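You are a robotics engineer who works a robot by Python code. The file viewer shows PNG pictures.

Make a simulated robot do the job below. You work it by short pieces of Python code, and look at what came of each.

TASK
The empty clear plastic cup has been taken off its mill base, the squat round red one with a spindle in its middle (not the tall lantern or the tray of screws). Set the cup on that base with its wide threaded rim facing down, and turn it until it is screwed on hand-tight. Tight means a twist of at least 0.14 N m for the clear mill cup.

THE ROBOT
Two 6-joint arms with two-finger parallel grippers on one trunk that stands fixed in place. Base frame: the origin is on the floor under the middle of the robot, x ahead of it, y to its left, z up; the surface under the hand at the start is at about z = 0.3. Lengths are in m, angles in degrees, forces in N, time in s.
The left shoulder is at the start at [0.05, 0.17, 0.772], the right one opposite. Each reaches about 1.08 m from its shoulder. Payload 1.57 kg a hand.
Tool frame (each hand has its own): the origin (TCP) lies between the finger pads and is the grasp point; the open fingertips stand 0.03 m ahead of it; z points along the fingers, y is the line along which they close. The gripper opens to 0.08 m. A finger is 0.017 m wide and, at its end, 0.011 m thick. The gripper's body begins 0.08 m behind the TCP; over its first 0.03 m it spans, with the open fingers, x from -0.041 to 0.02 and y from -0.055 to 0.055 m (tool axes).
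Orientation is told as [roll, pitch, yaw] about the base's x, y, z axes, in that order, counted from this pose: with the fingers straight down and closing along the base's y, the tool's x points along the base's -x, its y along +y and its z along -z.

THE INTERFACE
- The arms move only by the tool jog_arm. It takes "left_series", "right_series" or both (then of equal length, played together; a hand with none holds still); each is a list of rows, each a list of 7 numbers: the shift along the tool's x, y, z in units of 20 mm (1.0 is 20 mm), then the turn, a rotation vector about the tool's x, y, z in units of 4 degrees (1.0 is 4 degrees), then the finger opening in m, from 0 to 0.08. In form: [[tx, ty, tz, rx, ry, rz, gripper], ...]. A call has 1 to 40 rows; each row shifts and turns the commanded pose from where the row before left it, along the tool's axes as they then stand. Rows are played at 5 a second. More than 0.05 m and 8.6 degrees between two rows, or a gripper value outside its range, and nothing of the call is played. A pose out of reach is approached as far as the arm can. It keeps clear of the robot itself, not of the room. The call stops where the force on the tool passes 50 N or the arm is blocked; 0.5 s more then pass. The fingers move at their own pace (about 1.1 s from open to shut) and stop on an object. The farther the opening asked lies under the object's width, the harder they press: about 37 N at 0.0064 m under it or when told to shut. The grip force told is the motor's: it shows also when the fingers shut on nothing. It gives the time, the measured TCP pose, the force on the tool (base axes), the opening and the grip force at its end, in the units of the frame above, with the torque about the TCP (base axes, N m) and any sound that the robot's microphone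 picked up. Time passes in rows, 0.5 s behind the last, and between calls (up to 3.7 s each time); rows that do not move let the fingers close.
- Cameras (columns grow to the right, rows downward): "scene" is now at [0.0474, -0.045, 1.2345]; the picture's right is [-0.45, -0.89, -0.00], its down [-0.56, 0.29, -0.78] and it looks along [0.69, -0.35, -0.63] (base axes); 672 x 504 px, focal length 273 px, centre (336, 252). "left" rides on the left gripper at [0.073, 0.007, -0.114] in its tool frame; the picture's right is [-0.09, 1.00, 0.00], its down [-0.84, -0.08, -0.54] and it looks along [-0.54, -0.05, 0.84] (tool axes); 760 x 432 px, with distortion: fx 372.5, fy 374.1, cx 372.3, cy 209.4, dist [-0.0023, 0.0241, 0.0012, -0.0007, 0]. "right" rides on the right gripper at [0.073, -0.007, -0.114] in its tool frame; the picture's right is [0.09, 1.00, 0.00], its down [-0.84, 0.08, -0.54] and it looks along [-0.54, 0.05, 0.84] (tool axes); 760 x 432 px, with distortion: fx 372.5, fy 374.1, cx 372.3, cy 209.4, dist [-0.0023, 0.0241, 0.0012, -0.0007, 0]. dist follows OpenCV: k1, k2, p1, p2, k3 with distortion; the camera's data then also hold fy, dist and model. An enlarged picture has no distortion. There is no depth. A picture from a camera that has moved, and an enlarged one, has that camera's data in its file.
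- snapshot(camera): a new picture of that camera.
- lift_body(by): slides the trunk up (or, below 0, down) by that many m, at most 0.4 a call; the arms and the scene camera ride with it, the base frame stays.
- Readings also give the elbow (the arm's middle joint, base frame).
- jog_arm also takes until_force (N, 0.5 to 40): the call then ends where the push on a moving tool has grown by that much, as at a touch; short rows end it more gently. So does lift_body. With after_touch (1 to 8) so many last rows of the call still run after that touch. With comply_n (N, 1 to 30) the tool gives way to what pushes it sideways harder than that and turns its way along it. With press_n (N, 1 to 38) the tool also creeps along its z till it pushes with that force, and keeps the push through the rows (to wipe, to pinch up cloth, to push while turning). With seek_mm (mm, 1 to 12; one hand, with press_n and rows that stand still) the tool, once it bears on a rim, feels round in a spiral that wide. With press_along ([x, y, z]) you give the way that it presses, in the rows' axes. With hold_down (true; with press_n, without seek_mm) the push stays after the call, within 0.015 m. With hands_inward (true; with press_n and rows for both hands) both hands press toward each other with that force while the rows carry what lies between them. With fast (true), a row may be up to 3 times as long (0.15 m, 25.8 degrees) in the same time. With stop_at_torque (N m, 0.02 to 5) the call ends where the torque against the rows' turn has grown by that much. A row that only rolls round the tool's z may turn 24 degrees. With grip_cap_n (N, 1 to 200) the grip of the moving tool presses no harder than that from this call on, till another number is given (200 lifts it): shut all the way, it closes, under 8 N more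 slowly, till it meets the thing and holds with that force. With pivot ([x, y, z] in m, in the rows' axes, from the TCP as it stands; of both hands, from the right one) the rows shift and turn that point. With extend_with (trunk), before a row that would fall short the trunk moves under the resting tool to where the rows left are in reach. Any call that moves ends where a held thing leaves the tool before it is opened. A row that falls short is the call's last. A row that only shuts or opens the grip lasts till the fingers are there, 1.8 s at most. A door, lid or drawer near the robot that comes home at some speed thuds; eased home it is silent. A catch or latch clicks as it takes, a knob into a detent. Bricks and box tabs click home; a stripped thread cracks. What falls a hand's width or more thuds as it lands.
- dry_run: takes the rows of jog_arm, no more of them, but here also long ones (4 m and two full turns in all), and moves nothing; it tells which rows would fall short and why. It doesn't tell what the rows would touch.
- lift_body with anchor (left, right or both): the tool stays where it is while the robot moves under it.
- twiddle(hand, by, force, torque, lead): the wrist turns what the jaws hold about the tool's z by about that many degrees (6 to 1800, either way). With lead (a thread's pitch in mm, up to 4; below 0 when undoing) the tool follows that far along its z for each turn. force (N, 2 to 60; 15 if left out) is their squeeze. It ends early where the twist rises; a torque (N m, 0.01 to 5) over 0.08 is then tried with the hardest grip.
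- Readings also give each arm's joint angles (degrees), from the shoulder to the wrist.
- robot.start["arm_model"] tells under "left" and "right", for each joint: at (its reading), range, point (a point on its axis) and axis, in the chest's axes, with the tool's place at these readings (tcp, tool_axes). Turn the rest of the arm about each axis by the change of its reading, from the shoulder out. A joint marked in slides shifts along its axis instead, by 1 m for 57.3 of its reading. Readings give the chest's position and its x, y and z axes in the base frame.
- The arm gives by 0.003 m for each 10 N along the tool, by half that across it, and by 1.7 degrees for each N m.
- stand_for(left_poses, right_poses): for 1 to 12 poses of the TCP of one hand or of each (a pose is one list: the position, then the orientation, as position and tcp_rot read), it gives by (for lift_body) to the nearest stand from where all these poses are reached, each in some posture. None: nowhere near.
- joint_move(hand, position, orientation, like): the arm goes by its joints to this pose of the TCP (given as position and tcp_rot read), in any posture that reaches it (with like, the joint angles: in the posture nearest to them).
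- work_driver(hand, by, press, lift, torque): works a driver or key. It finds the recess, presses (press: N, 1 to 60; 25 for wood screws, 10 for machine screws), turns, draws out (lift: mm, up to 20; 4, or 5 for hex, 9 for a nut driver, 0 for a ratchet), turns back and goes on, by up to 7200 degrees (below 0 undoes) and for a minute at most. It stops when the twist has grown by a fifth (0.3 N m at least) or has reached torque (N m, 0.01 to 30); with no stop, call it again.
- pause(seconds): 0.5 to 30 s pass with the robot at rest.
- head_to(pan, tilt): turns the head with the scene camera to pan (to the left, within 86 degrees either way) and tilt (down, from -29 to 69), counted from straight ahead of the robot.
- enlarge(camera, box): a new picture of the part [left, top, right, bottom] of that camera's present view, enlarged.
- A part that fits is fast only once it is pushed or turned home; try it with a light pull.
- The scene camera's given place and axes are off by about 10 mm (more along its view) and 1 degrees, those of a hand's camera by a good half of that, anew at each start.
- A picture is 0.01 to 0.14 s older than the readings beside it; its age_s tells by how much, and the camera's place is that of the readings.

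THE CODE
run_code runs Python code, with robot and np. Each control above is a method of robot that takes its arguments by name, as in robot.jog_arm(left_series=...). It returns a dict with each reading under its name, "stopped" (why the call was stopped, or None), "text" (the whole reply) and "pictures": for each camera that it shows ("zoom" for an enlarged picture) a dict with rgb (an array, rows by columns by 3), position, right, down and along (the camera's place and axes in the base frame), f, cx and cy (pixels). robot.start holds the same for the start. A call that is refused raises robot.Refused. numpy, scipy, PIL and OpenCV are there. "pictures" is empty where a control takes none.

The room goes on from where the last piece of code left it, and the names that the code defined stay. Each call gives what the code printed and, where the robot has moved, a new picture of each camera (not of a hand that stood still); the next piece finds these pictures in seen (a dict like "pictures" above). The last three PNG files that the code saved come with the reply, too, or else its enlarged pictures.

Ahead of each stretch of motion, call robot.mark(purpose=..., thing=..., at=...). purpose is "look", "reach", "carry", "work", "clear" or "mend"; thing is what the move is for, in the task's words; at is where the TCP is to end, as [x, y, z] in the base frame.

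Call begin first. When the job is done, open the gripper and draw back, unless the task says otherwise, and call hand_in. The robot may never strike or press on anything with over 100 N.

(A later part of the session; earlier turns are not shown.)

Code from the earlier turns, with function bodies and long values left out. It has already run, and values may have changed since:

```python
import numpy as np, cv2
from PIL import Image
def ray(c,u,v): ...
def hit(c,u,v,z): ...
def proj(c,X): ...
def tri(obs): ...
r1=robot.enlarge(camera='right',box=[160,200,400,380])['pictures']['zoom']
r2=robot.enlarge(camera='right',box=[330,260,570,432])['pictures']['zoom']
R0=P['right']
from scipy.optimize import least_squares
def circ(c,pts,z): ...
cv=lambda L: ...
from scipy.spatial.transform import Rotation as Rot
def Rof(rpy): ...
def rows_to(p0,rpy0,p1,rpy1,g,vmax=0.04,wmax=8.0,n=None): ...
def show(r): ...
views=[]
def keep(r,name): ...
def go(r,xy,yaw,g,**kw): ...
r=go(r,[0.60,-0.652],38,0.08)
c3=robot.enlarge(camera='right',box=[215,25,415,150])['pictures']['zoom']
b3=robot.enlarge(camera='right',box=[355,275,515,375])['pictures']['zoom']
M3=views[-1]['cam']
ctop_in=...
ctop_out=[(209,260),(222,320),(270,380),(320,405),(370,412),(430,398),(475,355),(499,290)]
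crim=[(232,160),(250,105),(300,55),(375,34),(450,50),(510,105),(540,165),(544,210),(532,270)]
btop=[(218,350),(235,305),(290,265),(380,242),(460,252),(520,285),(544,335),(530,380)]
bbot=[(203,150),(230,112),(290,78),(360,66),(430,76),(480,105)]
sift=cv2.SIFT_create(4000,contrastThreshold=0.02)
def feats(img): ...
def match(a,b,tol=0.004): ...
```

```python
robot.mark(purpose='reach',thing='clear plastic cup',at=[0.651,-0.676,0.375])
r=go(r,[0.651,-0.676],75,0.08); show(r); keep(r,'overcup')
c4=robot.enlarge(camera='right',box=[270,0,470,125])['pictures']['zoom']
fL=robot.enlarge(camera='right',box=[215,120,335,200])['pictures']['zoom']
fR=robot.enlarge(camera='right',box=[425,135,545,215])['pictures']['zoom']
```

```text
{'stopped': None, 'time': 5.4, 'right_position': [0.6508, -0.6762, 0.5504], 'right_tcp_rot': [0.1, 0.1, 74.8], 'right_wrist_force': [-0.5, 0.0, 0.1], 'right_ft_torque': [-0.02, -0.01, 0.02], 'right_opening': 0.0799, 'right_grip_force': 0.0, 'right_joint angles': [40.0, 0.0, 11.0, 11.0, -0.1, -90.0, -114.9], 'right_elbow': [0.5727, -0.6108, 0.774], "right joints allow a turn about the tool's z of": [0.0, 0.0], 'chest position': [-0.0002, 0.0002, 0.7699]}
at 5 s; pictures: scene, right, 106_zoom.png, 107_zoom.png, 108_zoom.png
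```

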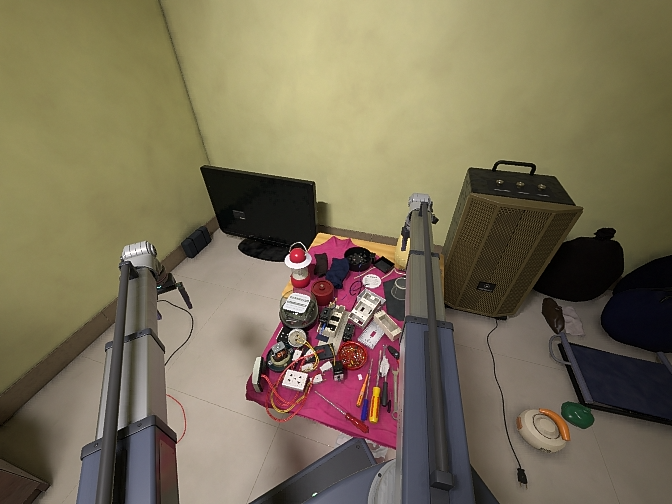

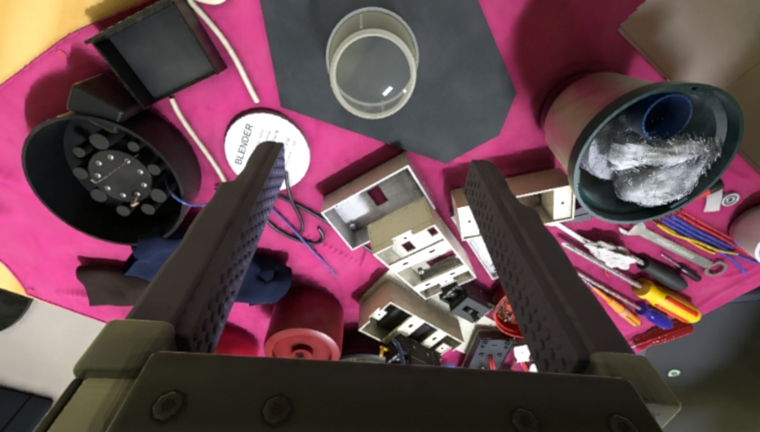

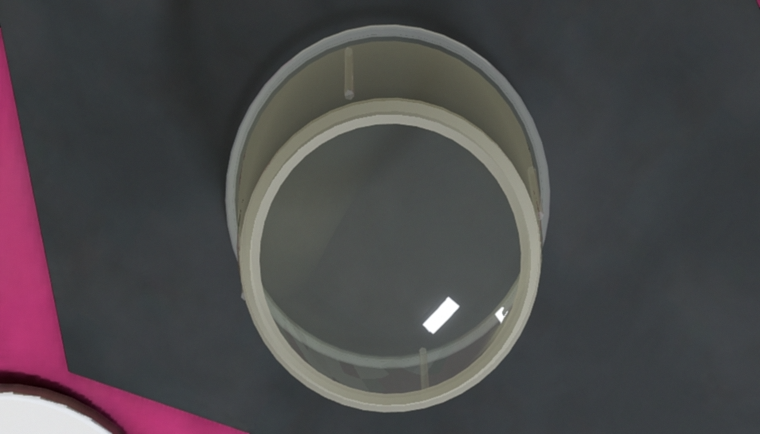

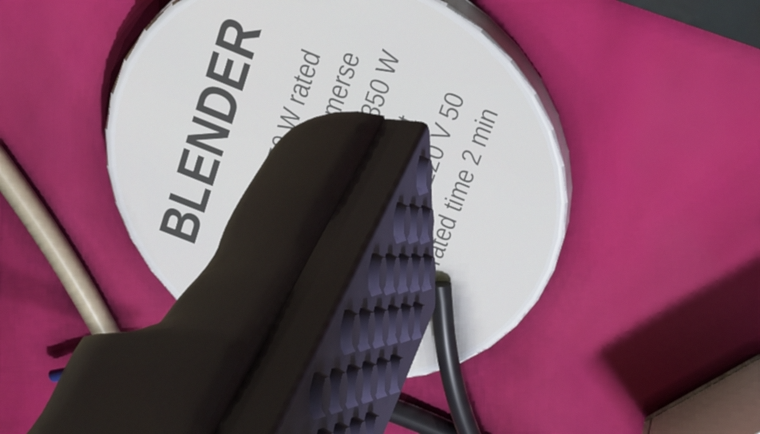

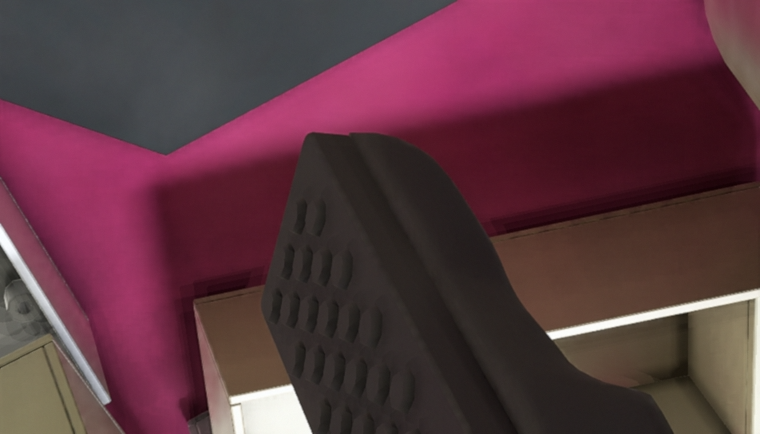

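```python
def tool_cam(c,v):
    R=Rof(v['rpy']); d=dict(c)
    d['position']=R.T@(c['position']-v['p'])
    for k in('right','down','along'): d[k]=R.T@c[k]
    return d
V=views[-1]
for v in views:
    t=tool_cam(v['cam'],v);print(v['name'],t['position'],t['along'],t['right'])
tL,tR=tool_cam(fL,V),tool_cam(fR,V)
for c,u,v in ((tL,428,122),(tL,436,285),(tR,308,133),(tR,261,305)):
    print('tip',hit(c,u,v,0.03))
T0=tool_cam(V['cam'],V); Rc0=np.stack([T0['right'],T0['down'],T0['along']],1); U,_,Vt=np.linalg.svd(Rc0);Rc0=U@Vt; tc0=np.array([0.073,-0.007,-0.114])
def fix(c,v,x,dv=np.zeros(6)):
    R=Rot.from_rotvec(dv[3:]).as_matrix()@Rof(v['rpy']); Rc=R@Rot.from_rotvec(x[3:6]).as_matrix()@Rc0
    d=dict(c);d['position']=v['p']+dv[:3]+R@(tc0+x[:3]);d['right'],d['down'],d['along']=Rc.T
    return d
def nrm(c,uv):
    e=dict(c,position=np.zeros(3),right=np.eye(3)[0],down=np.eye(3)[1],along=np.eye(3)[2]);d=ray(e,*uv)[1];return d/d[2]
MM={}
def calib(idx):
    pairs=[]
    for i in idx:
        for j in idx:
            if j>i:
                if (i,j) not in MM:
                    MM[i,j]=[(nrm(views[i]['cam'],a),nrm(views[j]['cam'],b)) for a,b,X,e in match(views[i],views[j])]
                m=MM[i,j]
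                if len(m)>3 and np.linalg.norm(views[i]['cam']['position']-views[j]['cam']['position'])>0.03: pairs.append((i,j,np.array([a for a,b in m]),np.array([b for a,b in m])))
    tips=np.array([nrm(c,(u,v)) for c,u,v in ((fL,428,122),(fL,436,285),(fR,308,133),(fR,261,305))])
    def res(x):
        dv={i:x[8+6*k:14+6*k] for k,i in enumerate(idx)}
        C={i:fix(views[i]['cam'],views[i],x,dv[i]) for i in idx};out=[]
        for i,j,a,b in pairs:
            A=a@np.stack([C[i][k] for k in('right','down','along')]);B=b@np.stack([C[j][k] for k in('right','down','along')])
            t=C[j]['position']-C[i]['position'];na=np.cross(t,A);nb=np.cross(t,B)
            e=(na*B).sum(1)/np.sqrt((na**2).sum(1)+(nb**2).sum(1))*372/0.4
            out.append(np.sign(e)*np.sqrt(2*np.log1p(e*e/2)))
        Rc=Rot.from_rotvec(x[3:6]).as_matrix()@Rc0
        hw=0.007+x[6];zt=0.03+x[7]
        X=np.array([[hw,-.04,zt],[-hw,-.04,zt],[hw,.04,zt],[-hw,.04,zt]])
        Y=(X-tc0-x[:3])@Rc; out.append(((Y/Y[:,2:]-tips)[:,:2]*372/1.5).ravel())
        out+= [x[:3]/0.004,x[3:6]/0.01,[x[6]/0.002,x[7]/0.001]]
        for i in idx: out+=[dv[i][:3]/0.0004,dv[i][3:]/0.0015]
        return np.concatenate(out)
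    s=least_squares(res,np.zeros(8+6*len(idx)),x_scale=0.001)
    cov=np.linalg.inv(s.jac.T@s.jac)
    print('pairs',[(i,j,len(a)) for i,j,a,b in pairs],'rms',np.sqrt(np.mean(s.fun**2)))
    print('x',s.x[:8],'sd',np.sqrt(np.diag(cov))[:8])
    return s.x[:6],{i:s.x[8+6*k:14+6*k] for k,i in enumerate(idx)}
HE,DV=calib([0,1,2,3]);print(DV)
c4top_out=[(240,262),(250,320),(285,375),(335,403),(390,412),(450,400),(505,360),(533,310),(541,260)]
c4top_in=[(260,260),(275,195),(320,145),(390,124),(450,138),(500,185),(521,255),(505,325),(460,375),(390,393),(320,372),(275,325)]
c4rim=[(225,200),(235,135),(275,72),(330,35),(390,25),(450,37),(505,78),(540,140),(550,200)]
C3=fix(c3,views[2],HE,DV[2]);C4=fix(c4,views[3],HE,DV[3])
for z in (0.295,0.30,0.305): print('rim',z,circ(C3,crim,z)[0],circ(C4,c4rim,z)[0])
for z in (0.355,0.36,0.365,0.37): print('top',z,circ(C3,ctop_out,z)[0],circ(C4,c4top_out,z)[0],circ(C3,ctop_in,z)[0],circ(C4,c4top_in,z)[0])
```

```text
start [ 0.0725 -0.0069 -0.1141] [-0.539   0.0502  0.8408] [ 0.091   0.9959 -0.0012]
mid [ 0.0722 -0.0067 -0.1136] [-0.5411  0.0479  0.8396] [0.0909 0.9959 0.0017]
mid2 [ 0.0719 -0.0065 -0.1121] [-0.5406  0.0502  0.8398] [ 0.0906  0.9959 -0.0013]
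overcup [ 0.0705 -0.0063 -0.1136] [-0.5399  0.0511  0.8401] [0.0944 0.9956 0.0002]
tip [ 0.0072 -0.0368  0.03  ]
tip [-0.0066 -0.0366  0.03  ]
tip [0.0071 0.042  0.03  ]
tip [-0.0084  0.0418  0.03  ]
pairs [(0, 1, 599), (0, 2, 23), (0, 3, 17), (1, 2, 43), (1, 3, 11), (2, 3, 62)] rms 0.8853062881808775
x [-0.001  -0.0026 -0.0015 -0.0023 -0.0024 -0.003   0.0004  0.0001] sd [0.0007 0.0006 0.0014 0.0029 0.0025 0.0022 0.0004 0.001 ]
{0: array([ 0.0001,  0.0002, -0.    ,  0.0017,  0.0006,  0.0005]), 1: array([-0.0002, -0.0002,  0.0002, -0.0009, -0.001 ,  0.0005]), 2: array([ 0.    , -0.0002, -0.0002, -0.0007, -0.0008, -0.0016]), 3: array([ 0.    ,  0.0002, -0.    , -0.0003,  0.0007,  0.0004])}
rim 0.295 [ 0.6558 -0.6774  0.0437] [ 0.6522 -0.6758  0.0438]
rim 0.3 [ 0.6544 -0.6778  0.0431] [ 0.652  -0.6768  0.0432]
rim 0.305 [ 0.6529 -0.6782  0.0425] [ 0.6519 -0.6778  0.0426]
top 0.355 [ 0.6579 -0.677   0.0349] [ 0.652  -0.6746  0.0351] [ 0.6574 -0.6766  0.0302] [ 0.6518 -0.6748  0.0303]
top 0.36 [ 0.6562 -0.6775  0.0343] [ 0.6519 -0.6758  0.0345] [ 0.6557 -0.677   0.0297] [ 0.6516 -0.6759  0.0298]
top 0.365 [ 0.6544 -0.6779  0.0337] [ 0.6517 -0.677   0.034 ] [ 0.6539 -0.6775  0.0293] [ 0.6515 -0.6771  0.0293]
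top 0.37 [ 0.6526 -0.6784  0.0332] [ 0.6515 -0.6781  0.0334] [ 0.6522 -0.678   0.0288] [ 0.6513 -0.6783  0.0288]
at 5 s; pictures: none, as the robot has not moved
```

```python
robot.mark(purpose='reach',thing='clear plastic cup',at=[0.6515,-0.6768,0.373])
r=robot.lift_body(by=-0.14); show(r); keep(r,'nearcup')
c5=robot.enlarge(camera='right',box=[230,50,520,250])['pictures']['zoom']
```

```text
{'stopped': None, 'time': 7.6, 'right_position': [0.65, -0.6746, 0.4112], 'right_tcp_rot': [0.0, 0.1, 74.8], 'right_wrist_force': [-0.9, -0.4, 0.8], 'right_ft_torque': [-0.03, -0.01, -0.01], 'right_opening': 0.0799, 'right_grip_force': 0.0, 'right_joint angles': [40.0, 0.0, 11.0, 11.0, -0.1, -90.0, -114.9], 'right_elbow': [0.574, -0.6101, 0.6353], 'chest position': [0.0002, -0.0014, 0.6321]}
at 8 s; pictures: scene, right, left, 112_zoom.png
```

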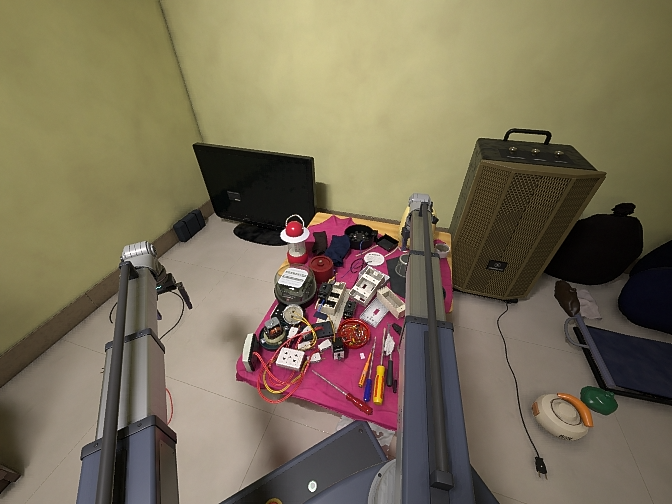

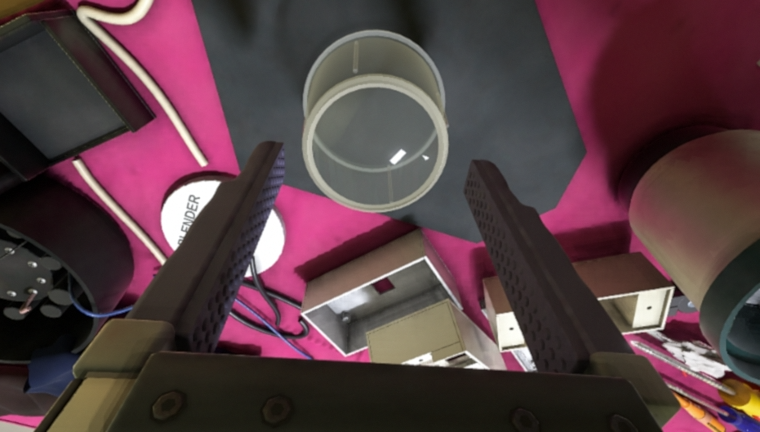

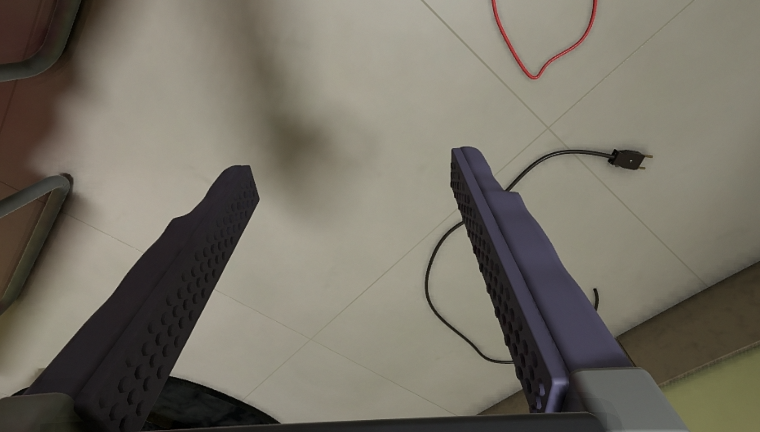

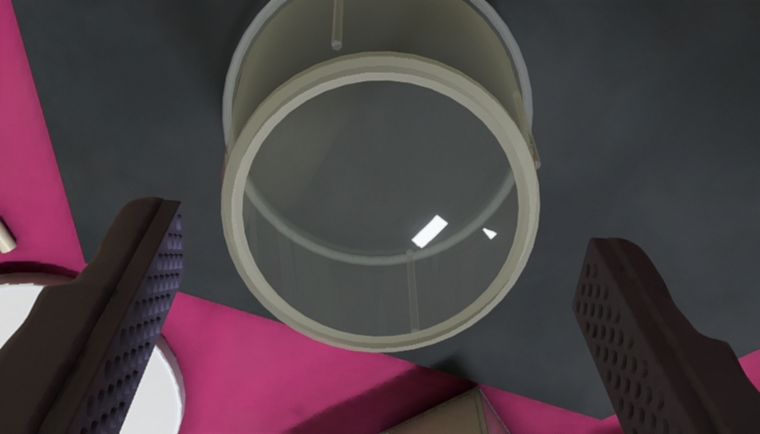

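```python
HE,DV=calib([0,1,2,3,4])
c5in=[(243,205),(255,155),(300,103),(380,80),(450,98),(500,145),(519,205),(505,265),(455,318),(380,336),(310,320),(262,272)]
c5out=[(221,205),(232,260),(275,315),(330,345),(380,352),(440,342),(495,305),(528,255),(539,205)]
M5=views[4]['cam']
c5rim=[(303,102),(312,68),(340,39),(372,30),(405,37),(433,60),(445,95)]
I0=dict(p=np.zeros(3),rpy=None)
def toolc(c):
    d=dict(c);Rc=Rot.from_rotvec(HE[3:6]).as_matrix()@Rc0
    d['position']=tc0+HE[:3];d['right'],d['down'],d['along']=Rc.T;return d
for z in (0.04,0.045,0.05,0.055): print('tool top',z,circ(toolc(c5),c5in,z),circ(toolc(c5),c5out,z))
for z in (0.105,0.11,0.115): print('tool rim',z,circ(toolc(M5),c5rim,z))
C3=fix(c3,views[2],HE,DV[2]);C4=fix(c4,views[3],HE,DV[3]);C5=fix(c5,views[4],HE,DV[4])
for z in (0.36,0.365,0.37): print('top',z,circ(C3,ctop_in,z)[0],circ(C4,c4top_in,z)[0],circ(C5,c5in,z)[0])
for z in (0.30,0.305,0.31): print('rim',z,circ(C3,crim,z)[0],circ(C4,c4rim,z)[0],circ(fix(M5,views[4],HE,DV[4]),c5rim,z)[0])
for p in ((336,45),(413,330),(535,163)): 
    X=hit(toolc(c5),*p,0.058);print(X,np.hypot(*X[:2]),np.degrees(np.arctan2(X[1],X[0])))
```

```text
pairs [(0, 1, 599), (0, 2, 23), (0, 3, 17), (0, 4, 12), (1, 2, 43), (1, 3, 11), (2, 3, 62), (2, 4, 23), (3, 4, 72)] rms 0.9392374002790164
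x [-0.0008 -0.0033 -0.002  -0.007  -0.0017 -0.0026  0.0005  0.0001] sd [0.0007 0.0005 0.0014 0.0024 0.002  0.0021 0.0004 0.001 ]
tool top 0.04 (array([ 0.0028, -0.001 ,  0.0287]), np.float64(0.00036743315936212453)) (array([ 0.0028, -0.0012,  0.0328]), np.float64(0.00030132156931635123))
tool top 0.045 (array([ 0.0006, -0.0007,  0.0296]), np.float64(0.0003792127211125658)) (array([ 0.0005, -0.0009,  0.0339]), np.float64(0.00031098165545177803))
tool top 0.05 (array([-0.0017, -0.0004,  0.0305]), np.float64(0.00039099228677726833)) (array([-0.0017, -0.0006,  0.035 ]), np.float64(0.0003206417357290714))
tool top 0.055 (array([-0.0039, -0.0001,  0.0314]), np.float64(0.00040277184850586595)) (array([-0.0039, -0.0003,  0.036 ]), np.float64(0.0003303018218134765))
tool rim 0.105 (array([ 0.0018, -0.0007,  0.0426]), np.float64(0.00021933742746713114))
tool rim 0.11 (array([ 0.0002, -0.0005,  0.0435]), np.float64(0.00022430066269694265))
tool rim 0.115 (array([-0.0014, -0.0002,  0.0445]), np.float64(0.00022926389910493672))
top 0.36 [ 0.6548 -0.6768  0.0297] [ 0.6507 -0.6754  0.0298] [ 0.6513 -0.6731  0.0307]
top 0.365 [ 0.653  -0.6772  0.0293] [ 0.6506 -0.6766  0.0293] [ 0.651  -0.6753  0.0298]
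top 0.37 [ 0.6513 -0.6777  0.0288] [ 0.6505 -0.6778  0.0289] [ 0.6507 -0.6775  0.0289]
rim 0.3 [ 0.6533 -0.6773  0.0431] [ 0.6509 -0.6762  0.0432] [ 0.6508 -0.6752  0.0438]
rim 0.305 [ 0.6518 -0.6777  0.0425] [ 0.6507 -0.6771  0.0426] [ 0.6506 -0.6767  0.0428]
rim 0.31 [ 0.6504 -0.6781  0.042 ] [ 0.6506 -0.6781  0.0421] [ 0.6504 -0.6783  0.0419]
[ 0.0328 -0.0131  0.058 ] 0.03534524989995042 -21.820159216910014
[-0.0343  0.0112  0.058 ] 0.03602898948259404 161.96993686713301
[0.0118 0.0329 0.058 ] 0.034925151513767114 70.23205110412681
at 8 s; pictures: none, as the robot has not moved
```

```python
r=robot.lift_body(by=-0.037,until_force=5); show(r)
assert not r['stopped'], r['stopped']
r=robot.jog_arm(right_series=[[0,0,0,0,0,0,0.0]],grip_cap_n=22); print(r['text']); keep(r,'grip')
c6=robot.enlarge(camera='right',box=[190,40,560,330])['pictures']['zoom']
```

```text
{'stopped': None, 'time': 10.6, 'right_position': [0.651, -0.6762, 0.3734], 'right_tcp_rot': [0.1, 0.1, 74.8], 'right_wrist_force': [1.0, 0.0, -0.6], 'right_ft_torque': [0.01, 0.01, -0.02], 'right_opening': 0.0799, 'right_grip_force': 0.0, 'right_joint angles': [40.0, 0.0, 11.0, 11.0, -0.1, -90.0, -114.9], 'right_elbow': [0.575, -0.6097, 0.5936], 'chest position': [-0.001, -0.0005, 0.5942]}
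time: 11.7
left_position: [0.7931, 0.1697, 0.3728]
left_tcp_rot: [0.2, 0.1, 0.0]
left_wrist_force: [0.7, 0.0, 0.0]
left_mean force: [-0.2, 0.2, 0.01]
left_ft_torque: [0.02, -0.01, 0.01]
left_opening: 0.0802
left_grip_force: 0.2
left_joint angles: [0.0, 0.0, 8.9, 10.7, 0.0, -90.0, 0.0]
left_elbow: [0.6929, 0.1714, 0.5923]
right_position: [0.6509, -0.676, 0.3735]
right_tcp_rot: [0.1, 0.0, 74.8]
right_wrist_force: [-0.1, 0.4, 1.2]
right_mean force: [0.02, -0.18, 0.18]
right_ft_torque: [0.01, -0.03, -0.03]
right_opening: 0.0731
right_grip_force: 21.0
right_joint angles: [40.0, 0.0, 11.0, 11.0, 0.0, -90.0, -114.9]
right_elbow: [0.575, -0.6097, 0.5936]
right joints allow a turn about the tool's z of: [280.0, -50.0]
trunk travel left (down, up): [-0.1, 0.87]
chest position: [-0.0011, -0.0005, 0.5943]
chest axes: [[1.0, 0.0, -0.0007], [0.0, 1.0, 0.0007], [0.0007, -0.0007, 1.0]]
head pan, tilt: [-27.0, 38.8]
at 12 s; pictures: scene, right, left, 117_zoom.png
```

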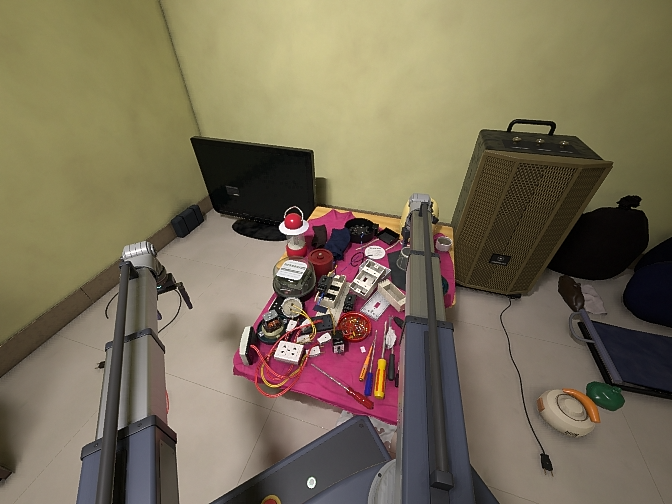

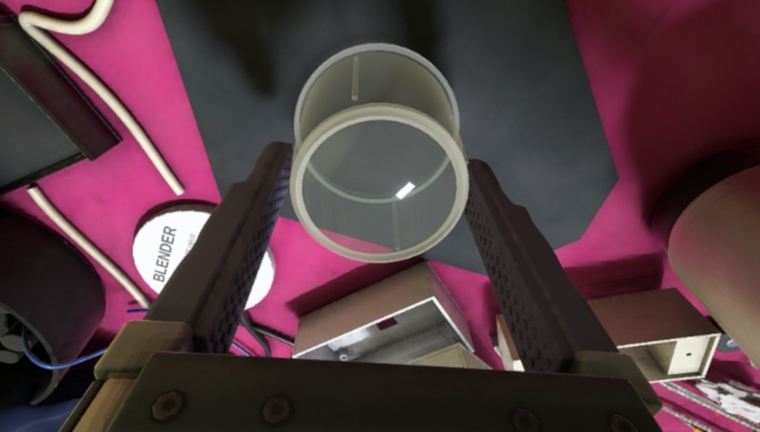

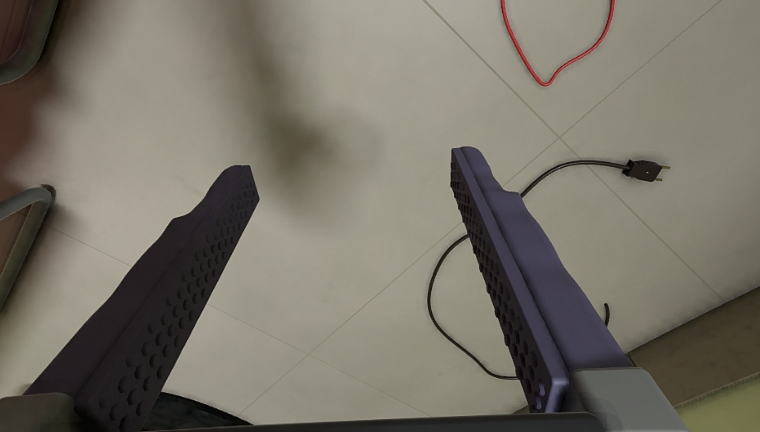

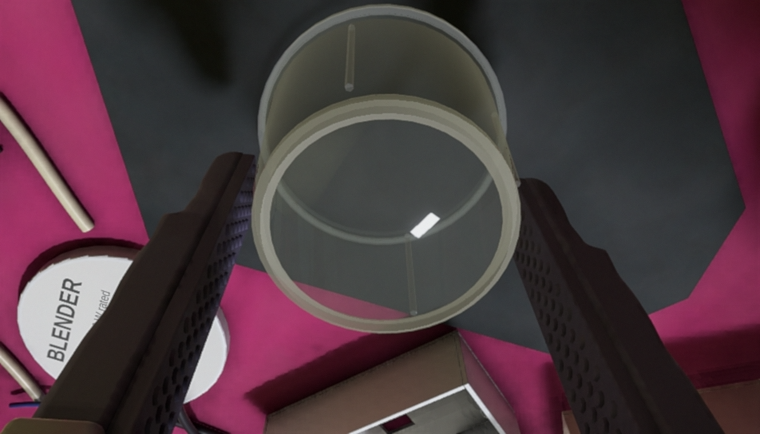

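```python
B3=fix(b3,views[2],HE,DV[2])
print(circ(B3,bbot,0.3),[circ(B3,btop,z)[0] for z in (0.36,0.365)])
bx=circ(B3,bbot,0.3)[0][:2]
robot.mark(purpose='carry',thing='clear plastic cup onto the red mill base',at=[float(bx[0]),float(bx[1]),0.437])
r=robot.lift_body(by=0.12); show(r)
assert not r['stopped'] and r['right_opening']>0.068
keep(r,'lifted')
r=go(r,bx,148,0.0,vmax=0.035); print(r['text']); keep(r,'overbase')
b7=robot.enlarge(camera='right',box=[190,0,560,280])['pictures']['zoom']
s7=robot.enlarge(camera='scene',box=[270,215,380,315])['pictures']['zoom']
```

```text
(array([ 0.7982, -0.3554,  0.0509]), np.float64(0.00018349763418499393)) [array([ 0.8028, -0.3487,  0.0494]), array([ 0.7986, -0.3545,  0.0485])]
{'stopped': None, 'time': 13.6, 'right_position': [0.6506, -0.6756, 0.4924], 'right_tcp_rot': [0.1, 0.0, 74.8], 'right_wrist_force': [-0.3, -0.4, -0.7], 'right_ft_torque': [-0.01, -0.02, 0.02], 'right_opening': 0.0731, 'right_grip_force': 21.4, 'right_joint angles': [40.1, 0.0, 11.0, 11.0, 0.0, -90.0, -114.9], 'right_elbow': [0.5747, -0.6069, 0.7161], 'chest position': [0.0003, -0.0005, 0.7131]}
time: 17.1
left_position: [0.7919, 0.17, 0.4927]
left_tcp_rot: [0.1, 0.1, 0.0]
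left_wrist_force: [0.2, -0.1, 0.3]
left_ft_torque: [-0.02, 0.01, 0.01]
left_opening: 0.0802
left_grip_force: 0.1
left_joint angles: [0.0, 0.0, 8.9, 10.7, 0.0, -90.0, 0.0]
left_elbow: [0.6927, 0.1697, 0.713]
right_position: [0.7974, -0.3543, 0.4932]
right_tcp_rot: [0.1, 0.2, 147.9]
right_wrist_force: [0.4, -0.6, 0.3]
right_ft_torque: [0.01, -0.01, -0.02]
right_opening: 0.0731
right_grip_force: 21.2
right_joint angles: [13.8, 0.0, 10.6, 10.6, -0.2, -89.8, -161.7]
right_elbow: [0.6981, -0.331, 0.7138]
right joints allow a turn about the tool's z of: [330.0, -10.0]
trunk travel left (down, up): [-0.22, 0.75]
chest position: [0.0004, -0.0002, 0.7131]
chest axes: [[1.0, 0.0, -0.001], [0.0, 1.0, 0.0003], [0.001, -0.0003, 1.0]]
head pan, tilt: [-27.0, 38.8]
at 17 s; pictures: scene, right, left, 124_zoom.png, 125_zoom.png
```

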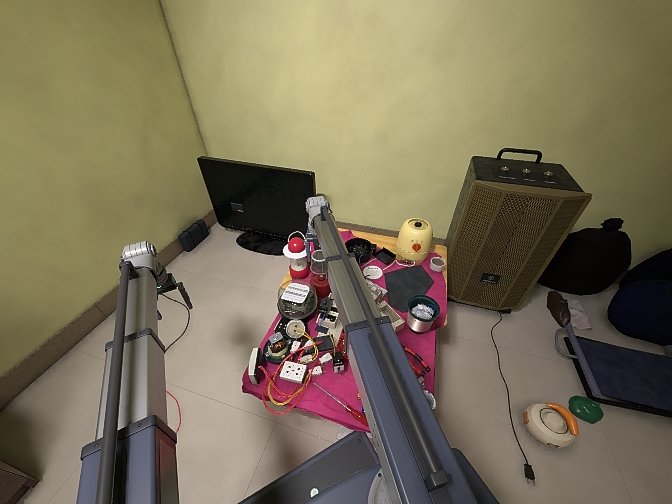

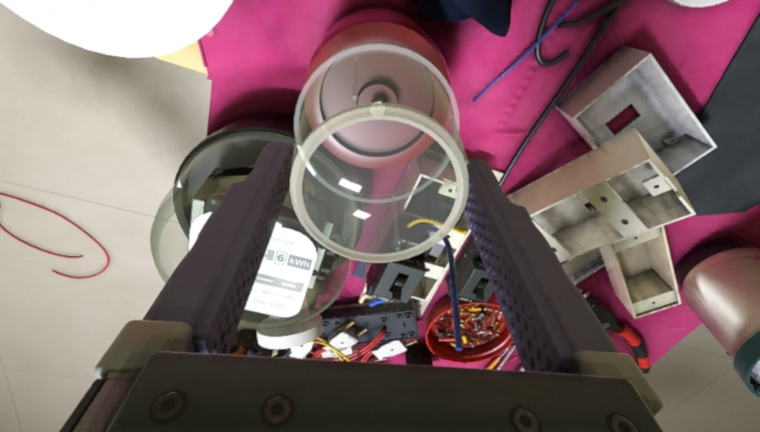

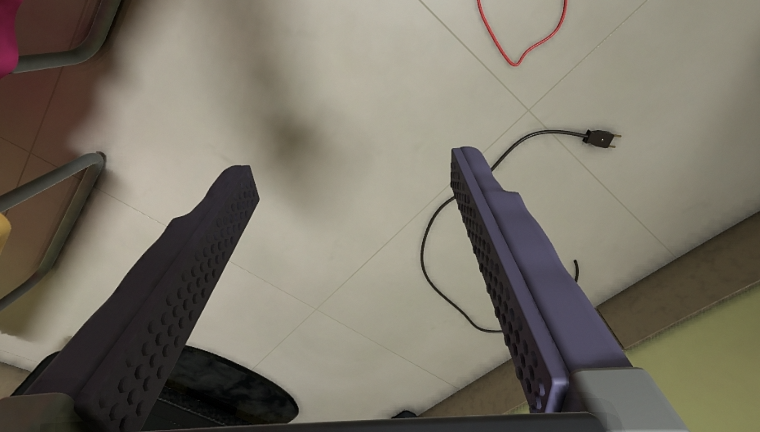

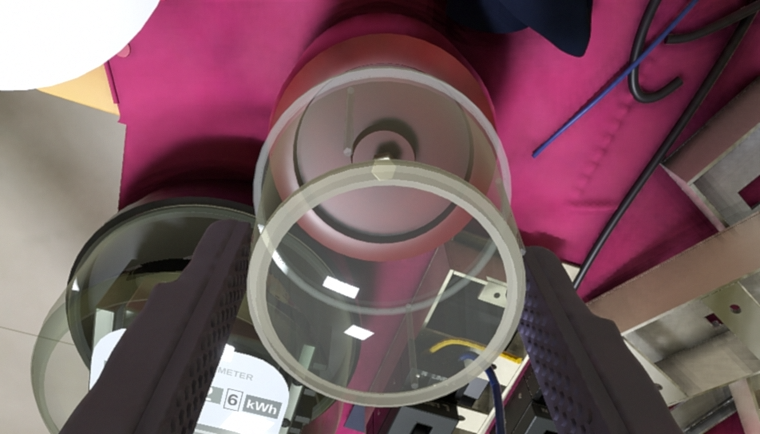

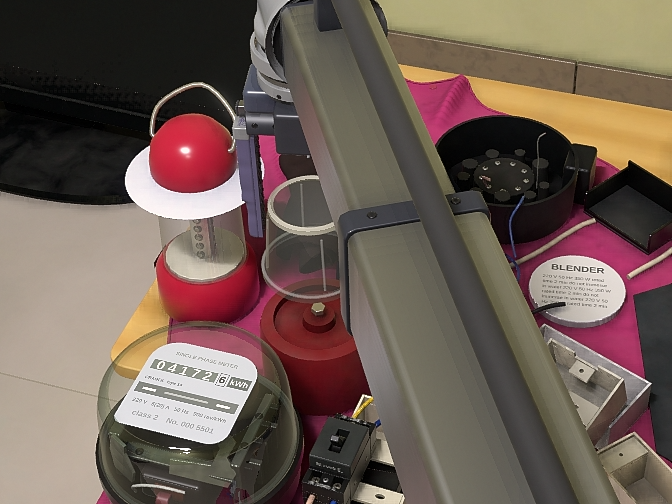

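```python
b8=robot.enlarge(camera='right',box=[280,10,475,180])['pictures']['zoom']
Image.fromarray(b8['rgb']).resize((1520,864),Image.BICUBIC).save('b8.png')
HE,DV=calib([0,1,2,3,4,6,7])
b7top=[(271,120),(285,88),(320,52),(380,33),(440,46),(480,80),(496,115),(497,165),(470,222),(430,252),(380,262),(335,255),(300,225)]
b7in=[(293,155),(305,205),(340,234),(385,243),(430,230),(462,195),(473,150)]
for z in (0.355,0.36,0.365,0.37): print(z,circ(fix(b7,views[7],HE,DV[7]),b7top,z),circ(fix(b7,views[7],HE,DV[7]),b7in,z),circ(fix(b3,views[2],HE,DV[2]),btop,z)[0])
b7cin=[(268,290),(280,245),(320,200),(385,184),(445,198),(490,240),(505,290),(490,340),(450,378),(385,393),(320,378),(282,335)]
b7rim=[(253,190),(265,140),(310,88),(385,65),(450,82),(495,130),(512,190)]
for z in (0.0,0.005,0.01): print('cup top',z,circ(toolc(b7),b7cin,z))
for z in (0.065,0.07,0.075): print('cup rim',z,circ(toolc(b7),b7rim,z))
shade=[(0,5),(25,27),(65,45),(110,55),(150,56),(185,46),(215,25),(233,0)]
for z in (0.42,0.44,0.46): print('shade',z,circ(fix(views[7]['cam'],views[7],HE,DV[7]),shade,z))
s7shade=[(125,178),(133,196),(160,214),(195,220),(230,210),(135,160)]
for z in (0.42,0.44,0.46): print('shade scene',z,circ(s7,s7shade,z))
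for z in (0.5,0.52,0.54): print('handle',z,hit(s7,195,83,z))
```

```text
pairs [(0, 1, 599), (0, 2, 23), (0, 3, 17), (0, 4, 12), (0, 6, 9), (1, 2, 43), (1, 3, 11), (1, 6, 8), (2, 3, 62), (2, 4, 23), (2, 6, 43), (3, 4, 72), (3, 6, 292), (4, 6, 102)] rms 0.9617342482286493
x [-0.0008 -0.0033 -0.0021 -0.0067 -0.0011 -0.003   0.0005  0.0001] sd [0.0006 0.0005 0.0014 0.0022 0.0018 0.002  0.0004 0.001 ]
0.355 (array([ 0.7922, -0.3544,  0.0506]), np.float64(0.0013000791869200237)) (array([ 0.7917, -0.3534,  0.0398]), np.float64(0.0008643518297034719)) [ 0.8065 -0.3433  0.0501]
0.36 (array([ 0.7936, -0.355 ,  0.0496]), np.float64(0.001274538202658014)) (array([ 0.7931, -0.354 ,  0.039 ]), np.float64(0.0008473710209887728)) [ 0.8024 -0.3491  0.0493]
0.365 (array([ 0.795 , -0.3556,  0.0486]), np.float64(0.0012489972180266054)) (array([ 0.7946, -0.3546,  0.0382]), np.float64(0.0008303902124032272)) [ 0.7982 -0.3549  0.0485]
0.37 (array([ 0.7964, -0.3561,  0.0476]), np.float64(0.0012234562337932672)) (array([ 0.796 , -0.3552,  0.0375]), np.float64(0.0008134094036435571)) [ 0.7941 -0.3607  0.0477]
cup top 0.0 (array([ 0.0043, -0.0003,  0.0276]), np.float64(0.0007789527093007842))
cup top 0.005 (array([0.0013, 0.0002, 0.0288]), np.float64(0.0008125065578884032))
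cup top 0.01 (array([-0.0016,  0.0006,  0.03  ]), np.float64(0.0008460603827257288))
cup rim 0.065 (array([0.0026, 0.0001, 0.042 ]), np.float64(0.00036308516650379596))
cup rim 0.07 (array([0.0007, 0.0004, 0.0432]), np.float64(0.0003731109738562208))
cup rim 0.075 (array([-0.0012,  0.0007,  0.0443]), np.float64(0.0003831367814455325))
shade 0.42 (array([ 0.9439, -0.2976,  0.0693]), np.float64(0.0013559634423158246))
shade 0.44 (array([ 0.9354, -0.3067,  0.062 ]), np.float64(0.0012128623505847022))
shade 0.46 (array([ 0.927 , -0.3157,  0.0547]), np.float64(0.001069758868587678))
shade scene 0.42 (array([ 0.9794, -0.3264,  0.0612]), np.float64(0.0019083043704188757))
shade scene 0.44 (array([ 0.9548, -0.319 ,  0.0596]), np.float64(0.0018579001351552646))
shade scene 0.46 (array([ 0.9302, -0.3115,  0.0579]), np.float64(0.0018074958994438034))
handle 0.5 [ 1.001  -0.3409  0.5   ]
handle 0.52 [ 0.9729 -0.3322  0.52  ]
handle 0.54 [ 0.9447 -0.3234  0.54  ]
at 17 s; pictures: b8.png
```

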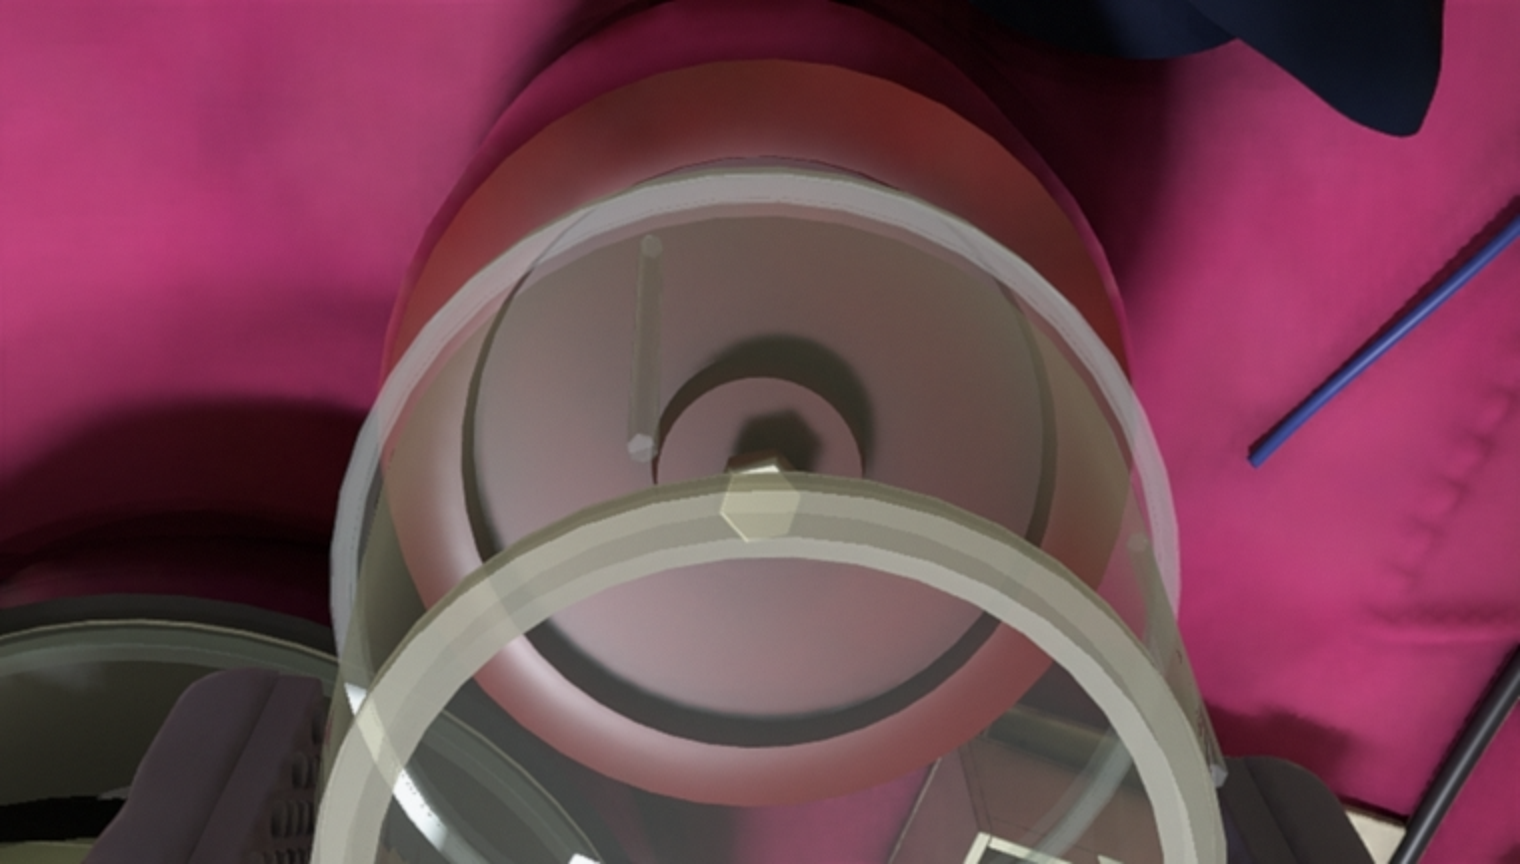

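```python
h=lambda L:[(u/2,v/2) for u,v in L]
b8top=h([(385,400),(410,295),(465,198),(550,125),(650,77),(765,59),(880,78),(985,135),(1070,230),(1120,330),(1130,480),(1100,590),(1030,690),(900,782),(760,806),(630,782),(520,718),(430,610),(388,490)])
b8in=h([(462,430),(480,340),(520,275),(640,182),(760,156),(880,181),(1020,290),(1056,430),(1040,535),(985,635),(880,722),(760,747),(650,727),(540,652),(480,550)])
b8rim=h([(331,560),(345,480),(380,395),(470,285),(600,197),(765,168),(930,202),(1060,300),(1140,410),(1178,540)])
for z in (0.362,0.365,0.368,0.371):
    print(z,circ(fix(b8,views[7],HE,DV[7]),b8top,z),circ(fix(b8,views[7],HE,DV[7]),b8in,z))
for z in (0.123,0.126,0.129): print('tool',z,circ(toolc(b8),b8top,z)[0],circ(toolc(b8),b8in,z)[0])
for z in (0.066,0.069,0.072): print('rim',z,circ(toolc(b8),b8rim,z))
print('spindle',tri([(fix(b8,views[7],HE,DV[7]),380,253),(fix(b3,views[2],HE,DV[2]),386,383)]))
```

```text
0.362 (array([ 0.7944, -0.3552,  0.0484]), np.float64(0.0005735519795911775)) (array([ 0.7941, -0.355 ,  0.0386]), np.float64(0.0009345389825857961))
0.365 (array([ 0.7953, -0.3556,  0.0478]), np.float64(0.0005666000714669647)) (array([ 0.795 , -0.3554,  0.0381]), np.float64(0.0009232116231850315))
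0.368 (array([ 0.7961, -0.3559,  0.0472]), np.float64(0.0005596481633411907)) (array([ 0.7958, -0.3557,  0.0376]), np.float64(0.0009118842637352506))
0.371 (array([ 0.7969, -0.3562,  0.0466]), np.float64(0.0005526962552033707)) (array([ 0.7967, -0.356 ,  0.0372]), np.float64(0.0009005569043532904))
tool 0.123 [-0.      0.0017  0.0468] [-0.0004  0.0017  0.0373]
tool 0.126 [-0.001   0.0019  0.0474] [-0.0013  0.0018  0.0378]
tool 0.129 [-0.0019  0.002   0.048 ] [-0.0022  0.002   0.0382]
rim 0.066 (array([0.0019, 0.    , 0.042 ]), np.float64(0.0004193157564288952))
rim 0.069 (array([0.0008, 0.0002, 0.0427]), np.float64(0.0004262246969114966))
rim 0.072 (array([-0.0004,  0.0004,  0.0434]), np.float64(0.00043313363162499757))
spindle (array([ 0.7959, -0.356 ,  0.3779]), [0.001, 0.001])
at 17 s; pictures: none, as the robot has not moved
```

```python
robot.mark(purpose='carry',thing='clear plastic cup onto the red mill base',at=[0.7953,-0.355,0.44])
r=go(r,[0.7953,-0.3550],148,0.0,n=1); show(r)
r=robot.lift_body(by=-0.042); show(r); keep(r,'nearbase')
b9=robot.enlarge(camera='right',box=[250,10,510,230])['pictures']['zoom']
Image.fromarray(b9['rgb']).resize((1520,864),Image.BICUBIC).save('b9.png')
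s9=robot.enlarge(camera='scene',box=[290,230,350,290])['pictures']['zoom']
Image.fromarray(s9['rgb']).save('s9.png')
```

```text
{'stopped': None, 'time': 17.8, 'right_position': [0.7951, -0.3549, 0.4925], 'right_tcp_rot': [0.1, 0.0, 148.4], 'right_wrist_force': [0.1, 0.6, -1.5], 'right_ft_torque': [-0.01, -0.03, 0.01], 'right_opening': 0.0731, 'right_grip_force': 20.9, 'right_joint angles': [13.9, 0.0, 10.5, 10.5, -0.1, -89.9, -162.4], 'right_elbow': [0.6981, -0.3314, 0.7146], "right joints allow a turn about the tool's z of": [330.0, -10.0], 'chest position': [0.0004, -0.0002, 0.7131]}
{'stopped': None, 'time': 18.8, 'right_position': [0.7959, -0.3555, 0.4506], 'right_tcp_rot': [0.1, 0.0, 148.4], 'right_wrist_force': [-0.2, 0.0, -0.7], 'right_ft_torque': [-0.01, 0.04, 0.0], 'right_opening': 0.0731, 'right_grip_force': 21.2, 'right_joint angles': [13.9, 0.0, 10.5, 10.5, -0.1, -89.9, -162.3], 'right_elbow': [0.6988, -0.3286, 0.669], 'chest position': [0.0019, 0.0015, 0.671]}
at 19 s; pictures: scene, right, left, b9.png, s9.png
```

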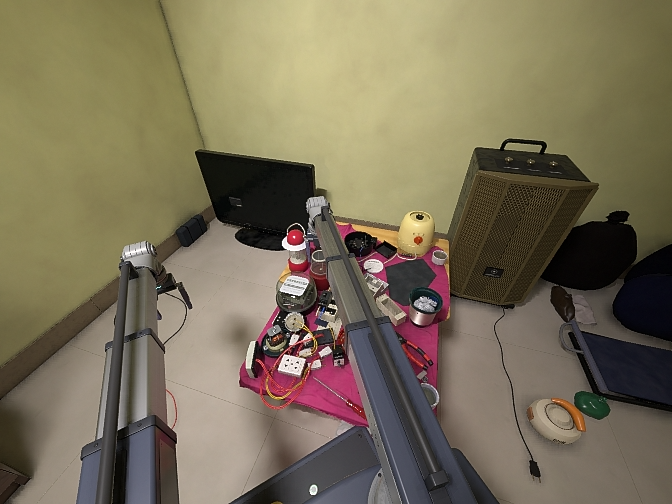

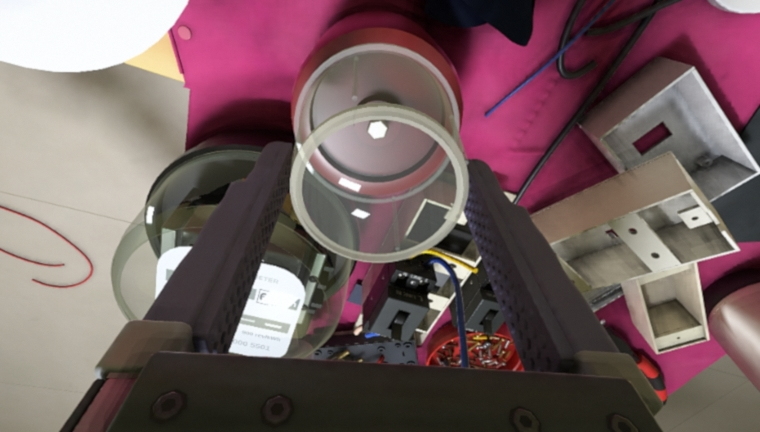

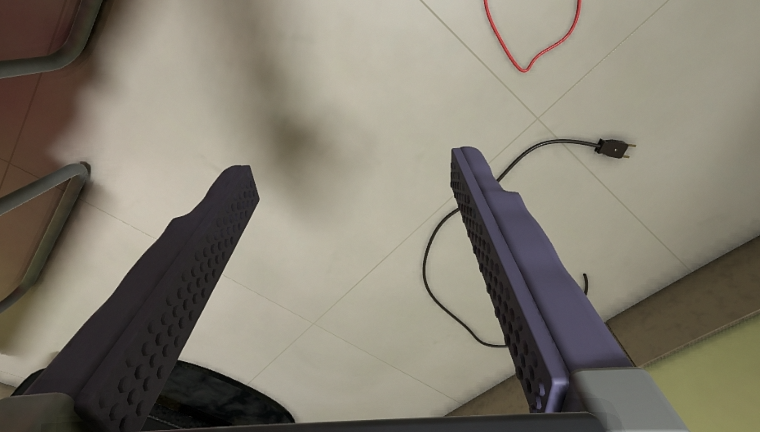

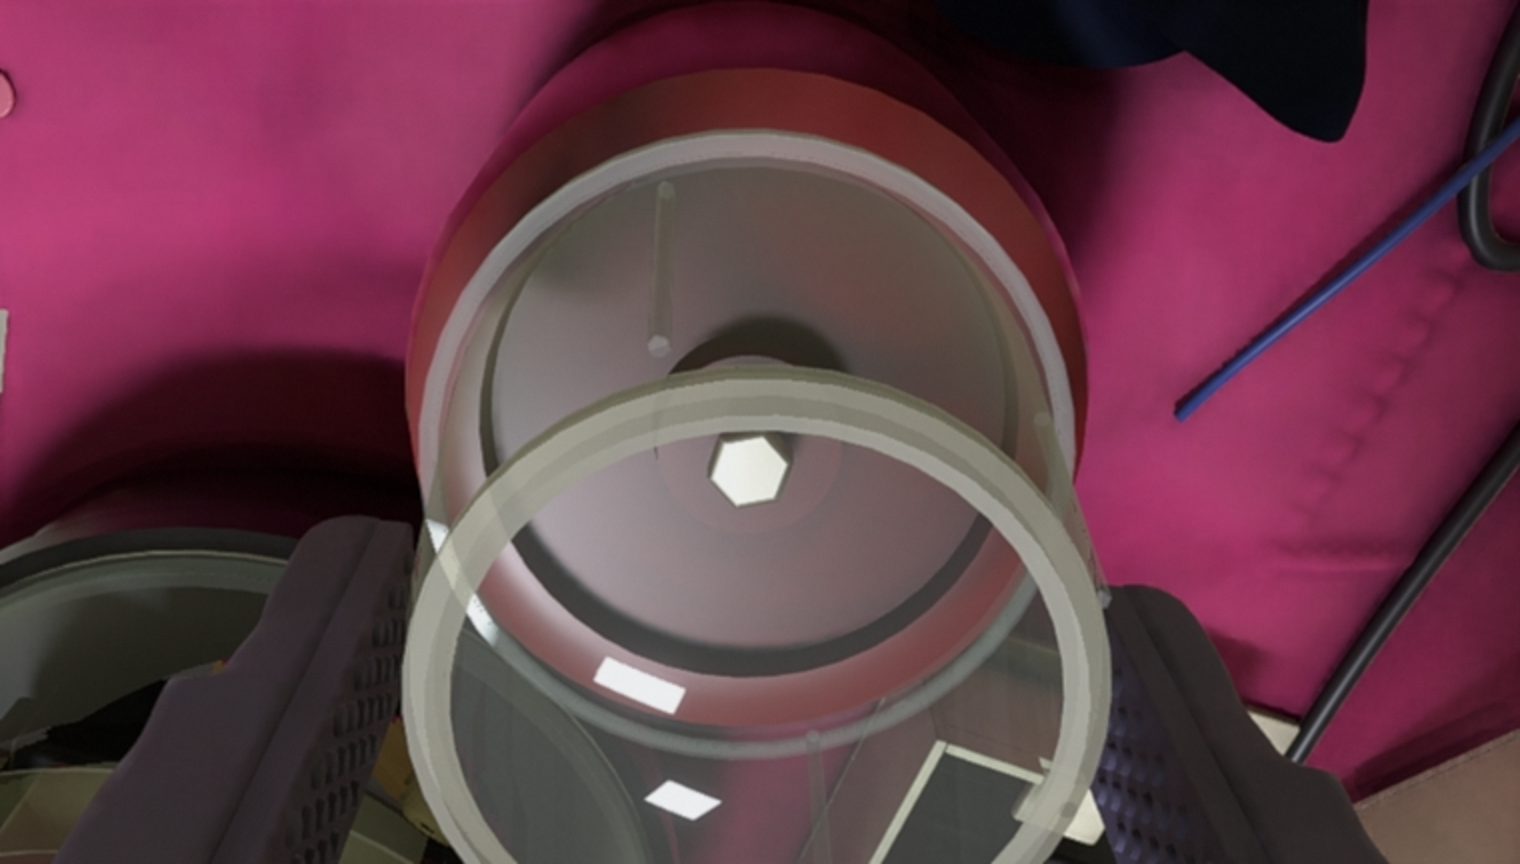

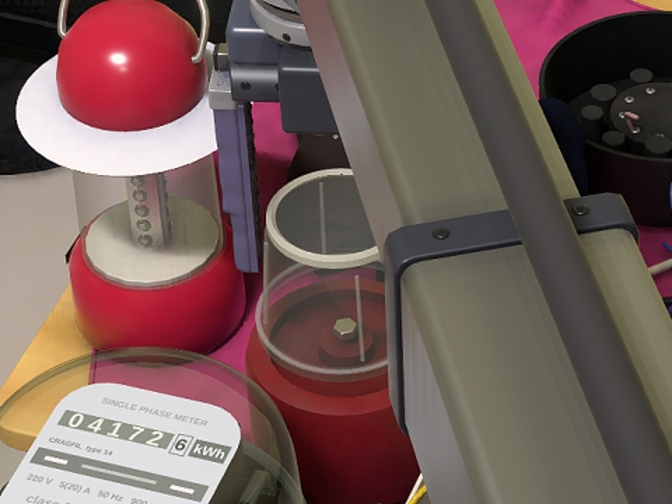

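```python
b9top=h([(407,380),(420,300),(455,225),(520,145),(620,88),(745,67),(870,88),(975,150),(1045,235),(1080,330),(1086,400),(1020,585),(900,690),(745,728),(590,685),(490,595)])
b9in=h([(480,400),(490,330),(515,545),(600,635),(745,678),(890,635),(985,535),(1018,400)])
b9rim=h([(419,440),(432,360),(480,258),(560,182),(650,141),(750,128),(860,147),(960,208),(1035,300),(1073,410),(1035,595),(930,705),(750,758),(570,705),(480,625)])
for z in (0.081,0.084,0.087): print('base',z,circ(toolc(b9),b9top,z),circ(toolc(b9),b9in,z)[0])
for z in (0.066,0.069,0.072): print('rim',z,circ(toolc(b9),b9rim,z))
o=circ(toolc(b9),b9top,0.084)[0][:2]-circ(toolc(b9),b9rim,0.069)[0][:2];print('offset',o)
if np.linalg.norm(o)<0.0015:
    r=robot.lift_body(by=-0.022,until_force=4); print(r['text'])
    b10=robot.enlarge(camera='right',box=[250,10,510,230])['pictures']['zoom']
    s10=robot.enlarge(camera='scene',box=[290,230,350,290])['pictures']['zoom']
```

```text
base 0.081 (array([0.0031, 0.0003, 0.0462]), np.float64(0.0015336972928657114)) [0.0023 0.0004 0.0371]
base 0.084 (array([0.002 , 0.0005, 0.0469]), np.float64(0.001557044167891014)) [0.0013 0.0006 0.0377]
base 0.087 (array([0.001 , 0.0006, 0.0476]), np.float64(0.0015803910429578252)) [0.0002 0.0008 0.0382]
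rim 0.066 (array([0.0022, 0.0001, 0.0422]), np.float64(0.0005545170248142384))
rim 0.069 (array([0.0011, 0.0002, 0.0429]), np.float64(0.0005636536363000308))
rim 0.072 (array([-0.0001,  0.0004,  0.0436]), np.float64(0.0005727902442471816))
offset [0.001  0.0002]
time: 20.2
left_position: [0.7933, 0.1703, 0.4434]
left_tcp_rot: [0.2, 0.1, 0.0]
left_wrist_force: [-0.8, -0.8, 0.2]
left_ft_torque: [0.01, 0.01, -0.03]
left_opening: 0.0802
left_grip_force: 0.1
left_joint angles: [0.0, 0.0, 8.9, 10.7, 0.0, -90.0, 0.0]
left_elbow: [0.6935, 0.1688, 0.664]
right_position: [0.7954, -0.3551, 0.4427]
right_tcp_rot: [0.1, 0.0, 148.4]
right_wrist_force: [0.1, -0.7, -1.9]
right_ft_torque: [-0.01, 0.04, -0.02]
right_opening: 0.0733
right_grip_force: 21.7
right_joint angles: [13.9, 0.0, 10.5, 10.5, -0.1, -89.9, -162.3]
right_elbow: [0.6974, -0.329, 0.665]
trunk travel left (down, up): [-0.169, 0.801]
chest position: [0.0013, -0.0007, 0.6633]
chest axes: [[1.0, 0.0, -0.0011], [0.0, 1.0, 0.0004], [0.0011, -0.0004, 1.0]]
head pan, tilt: [-27.0, 38.8]
stopped: the force on the tool changed by as much as was asked; the commanded pose is now the measured one
at 20 s; pictures: scene, right, left, 136_zoom.png, 137_zoom.png
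```

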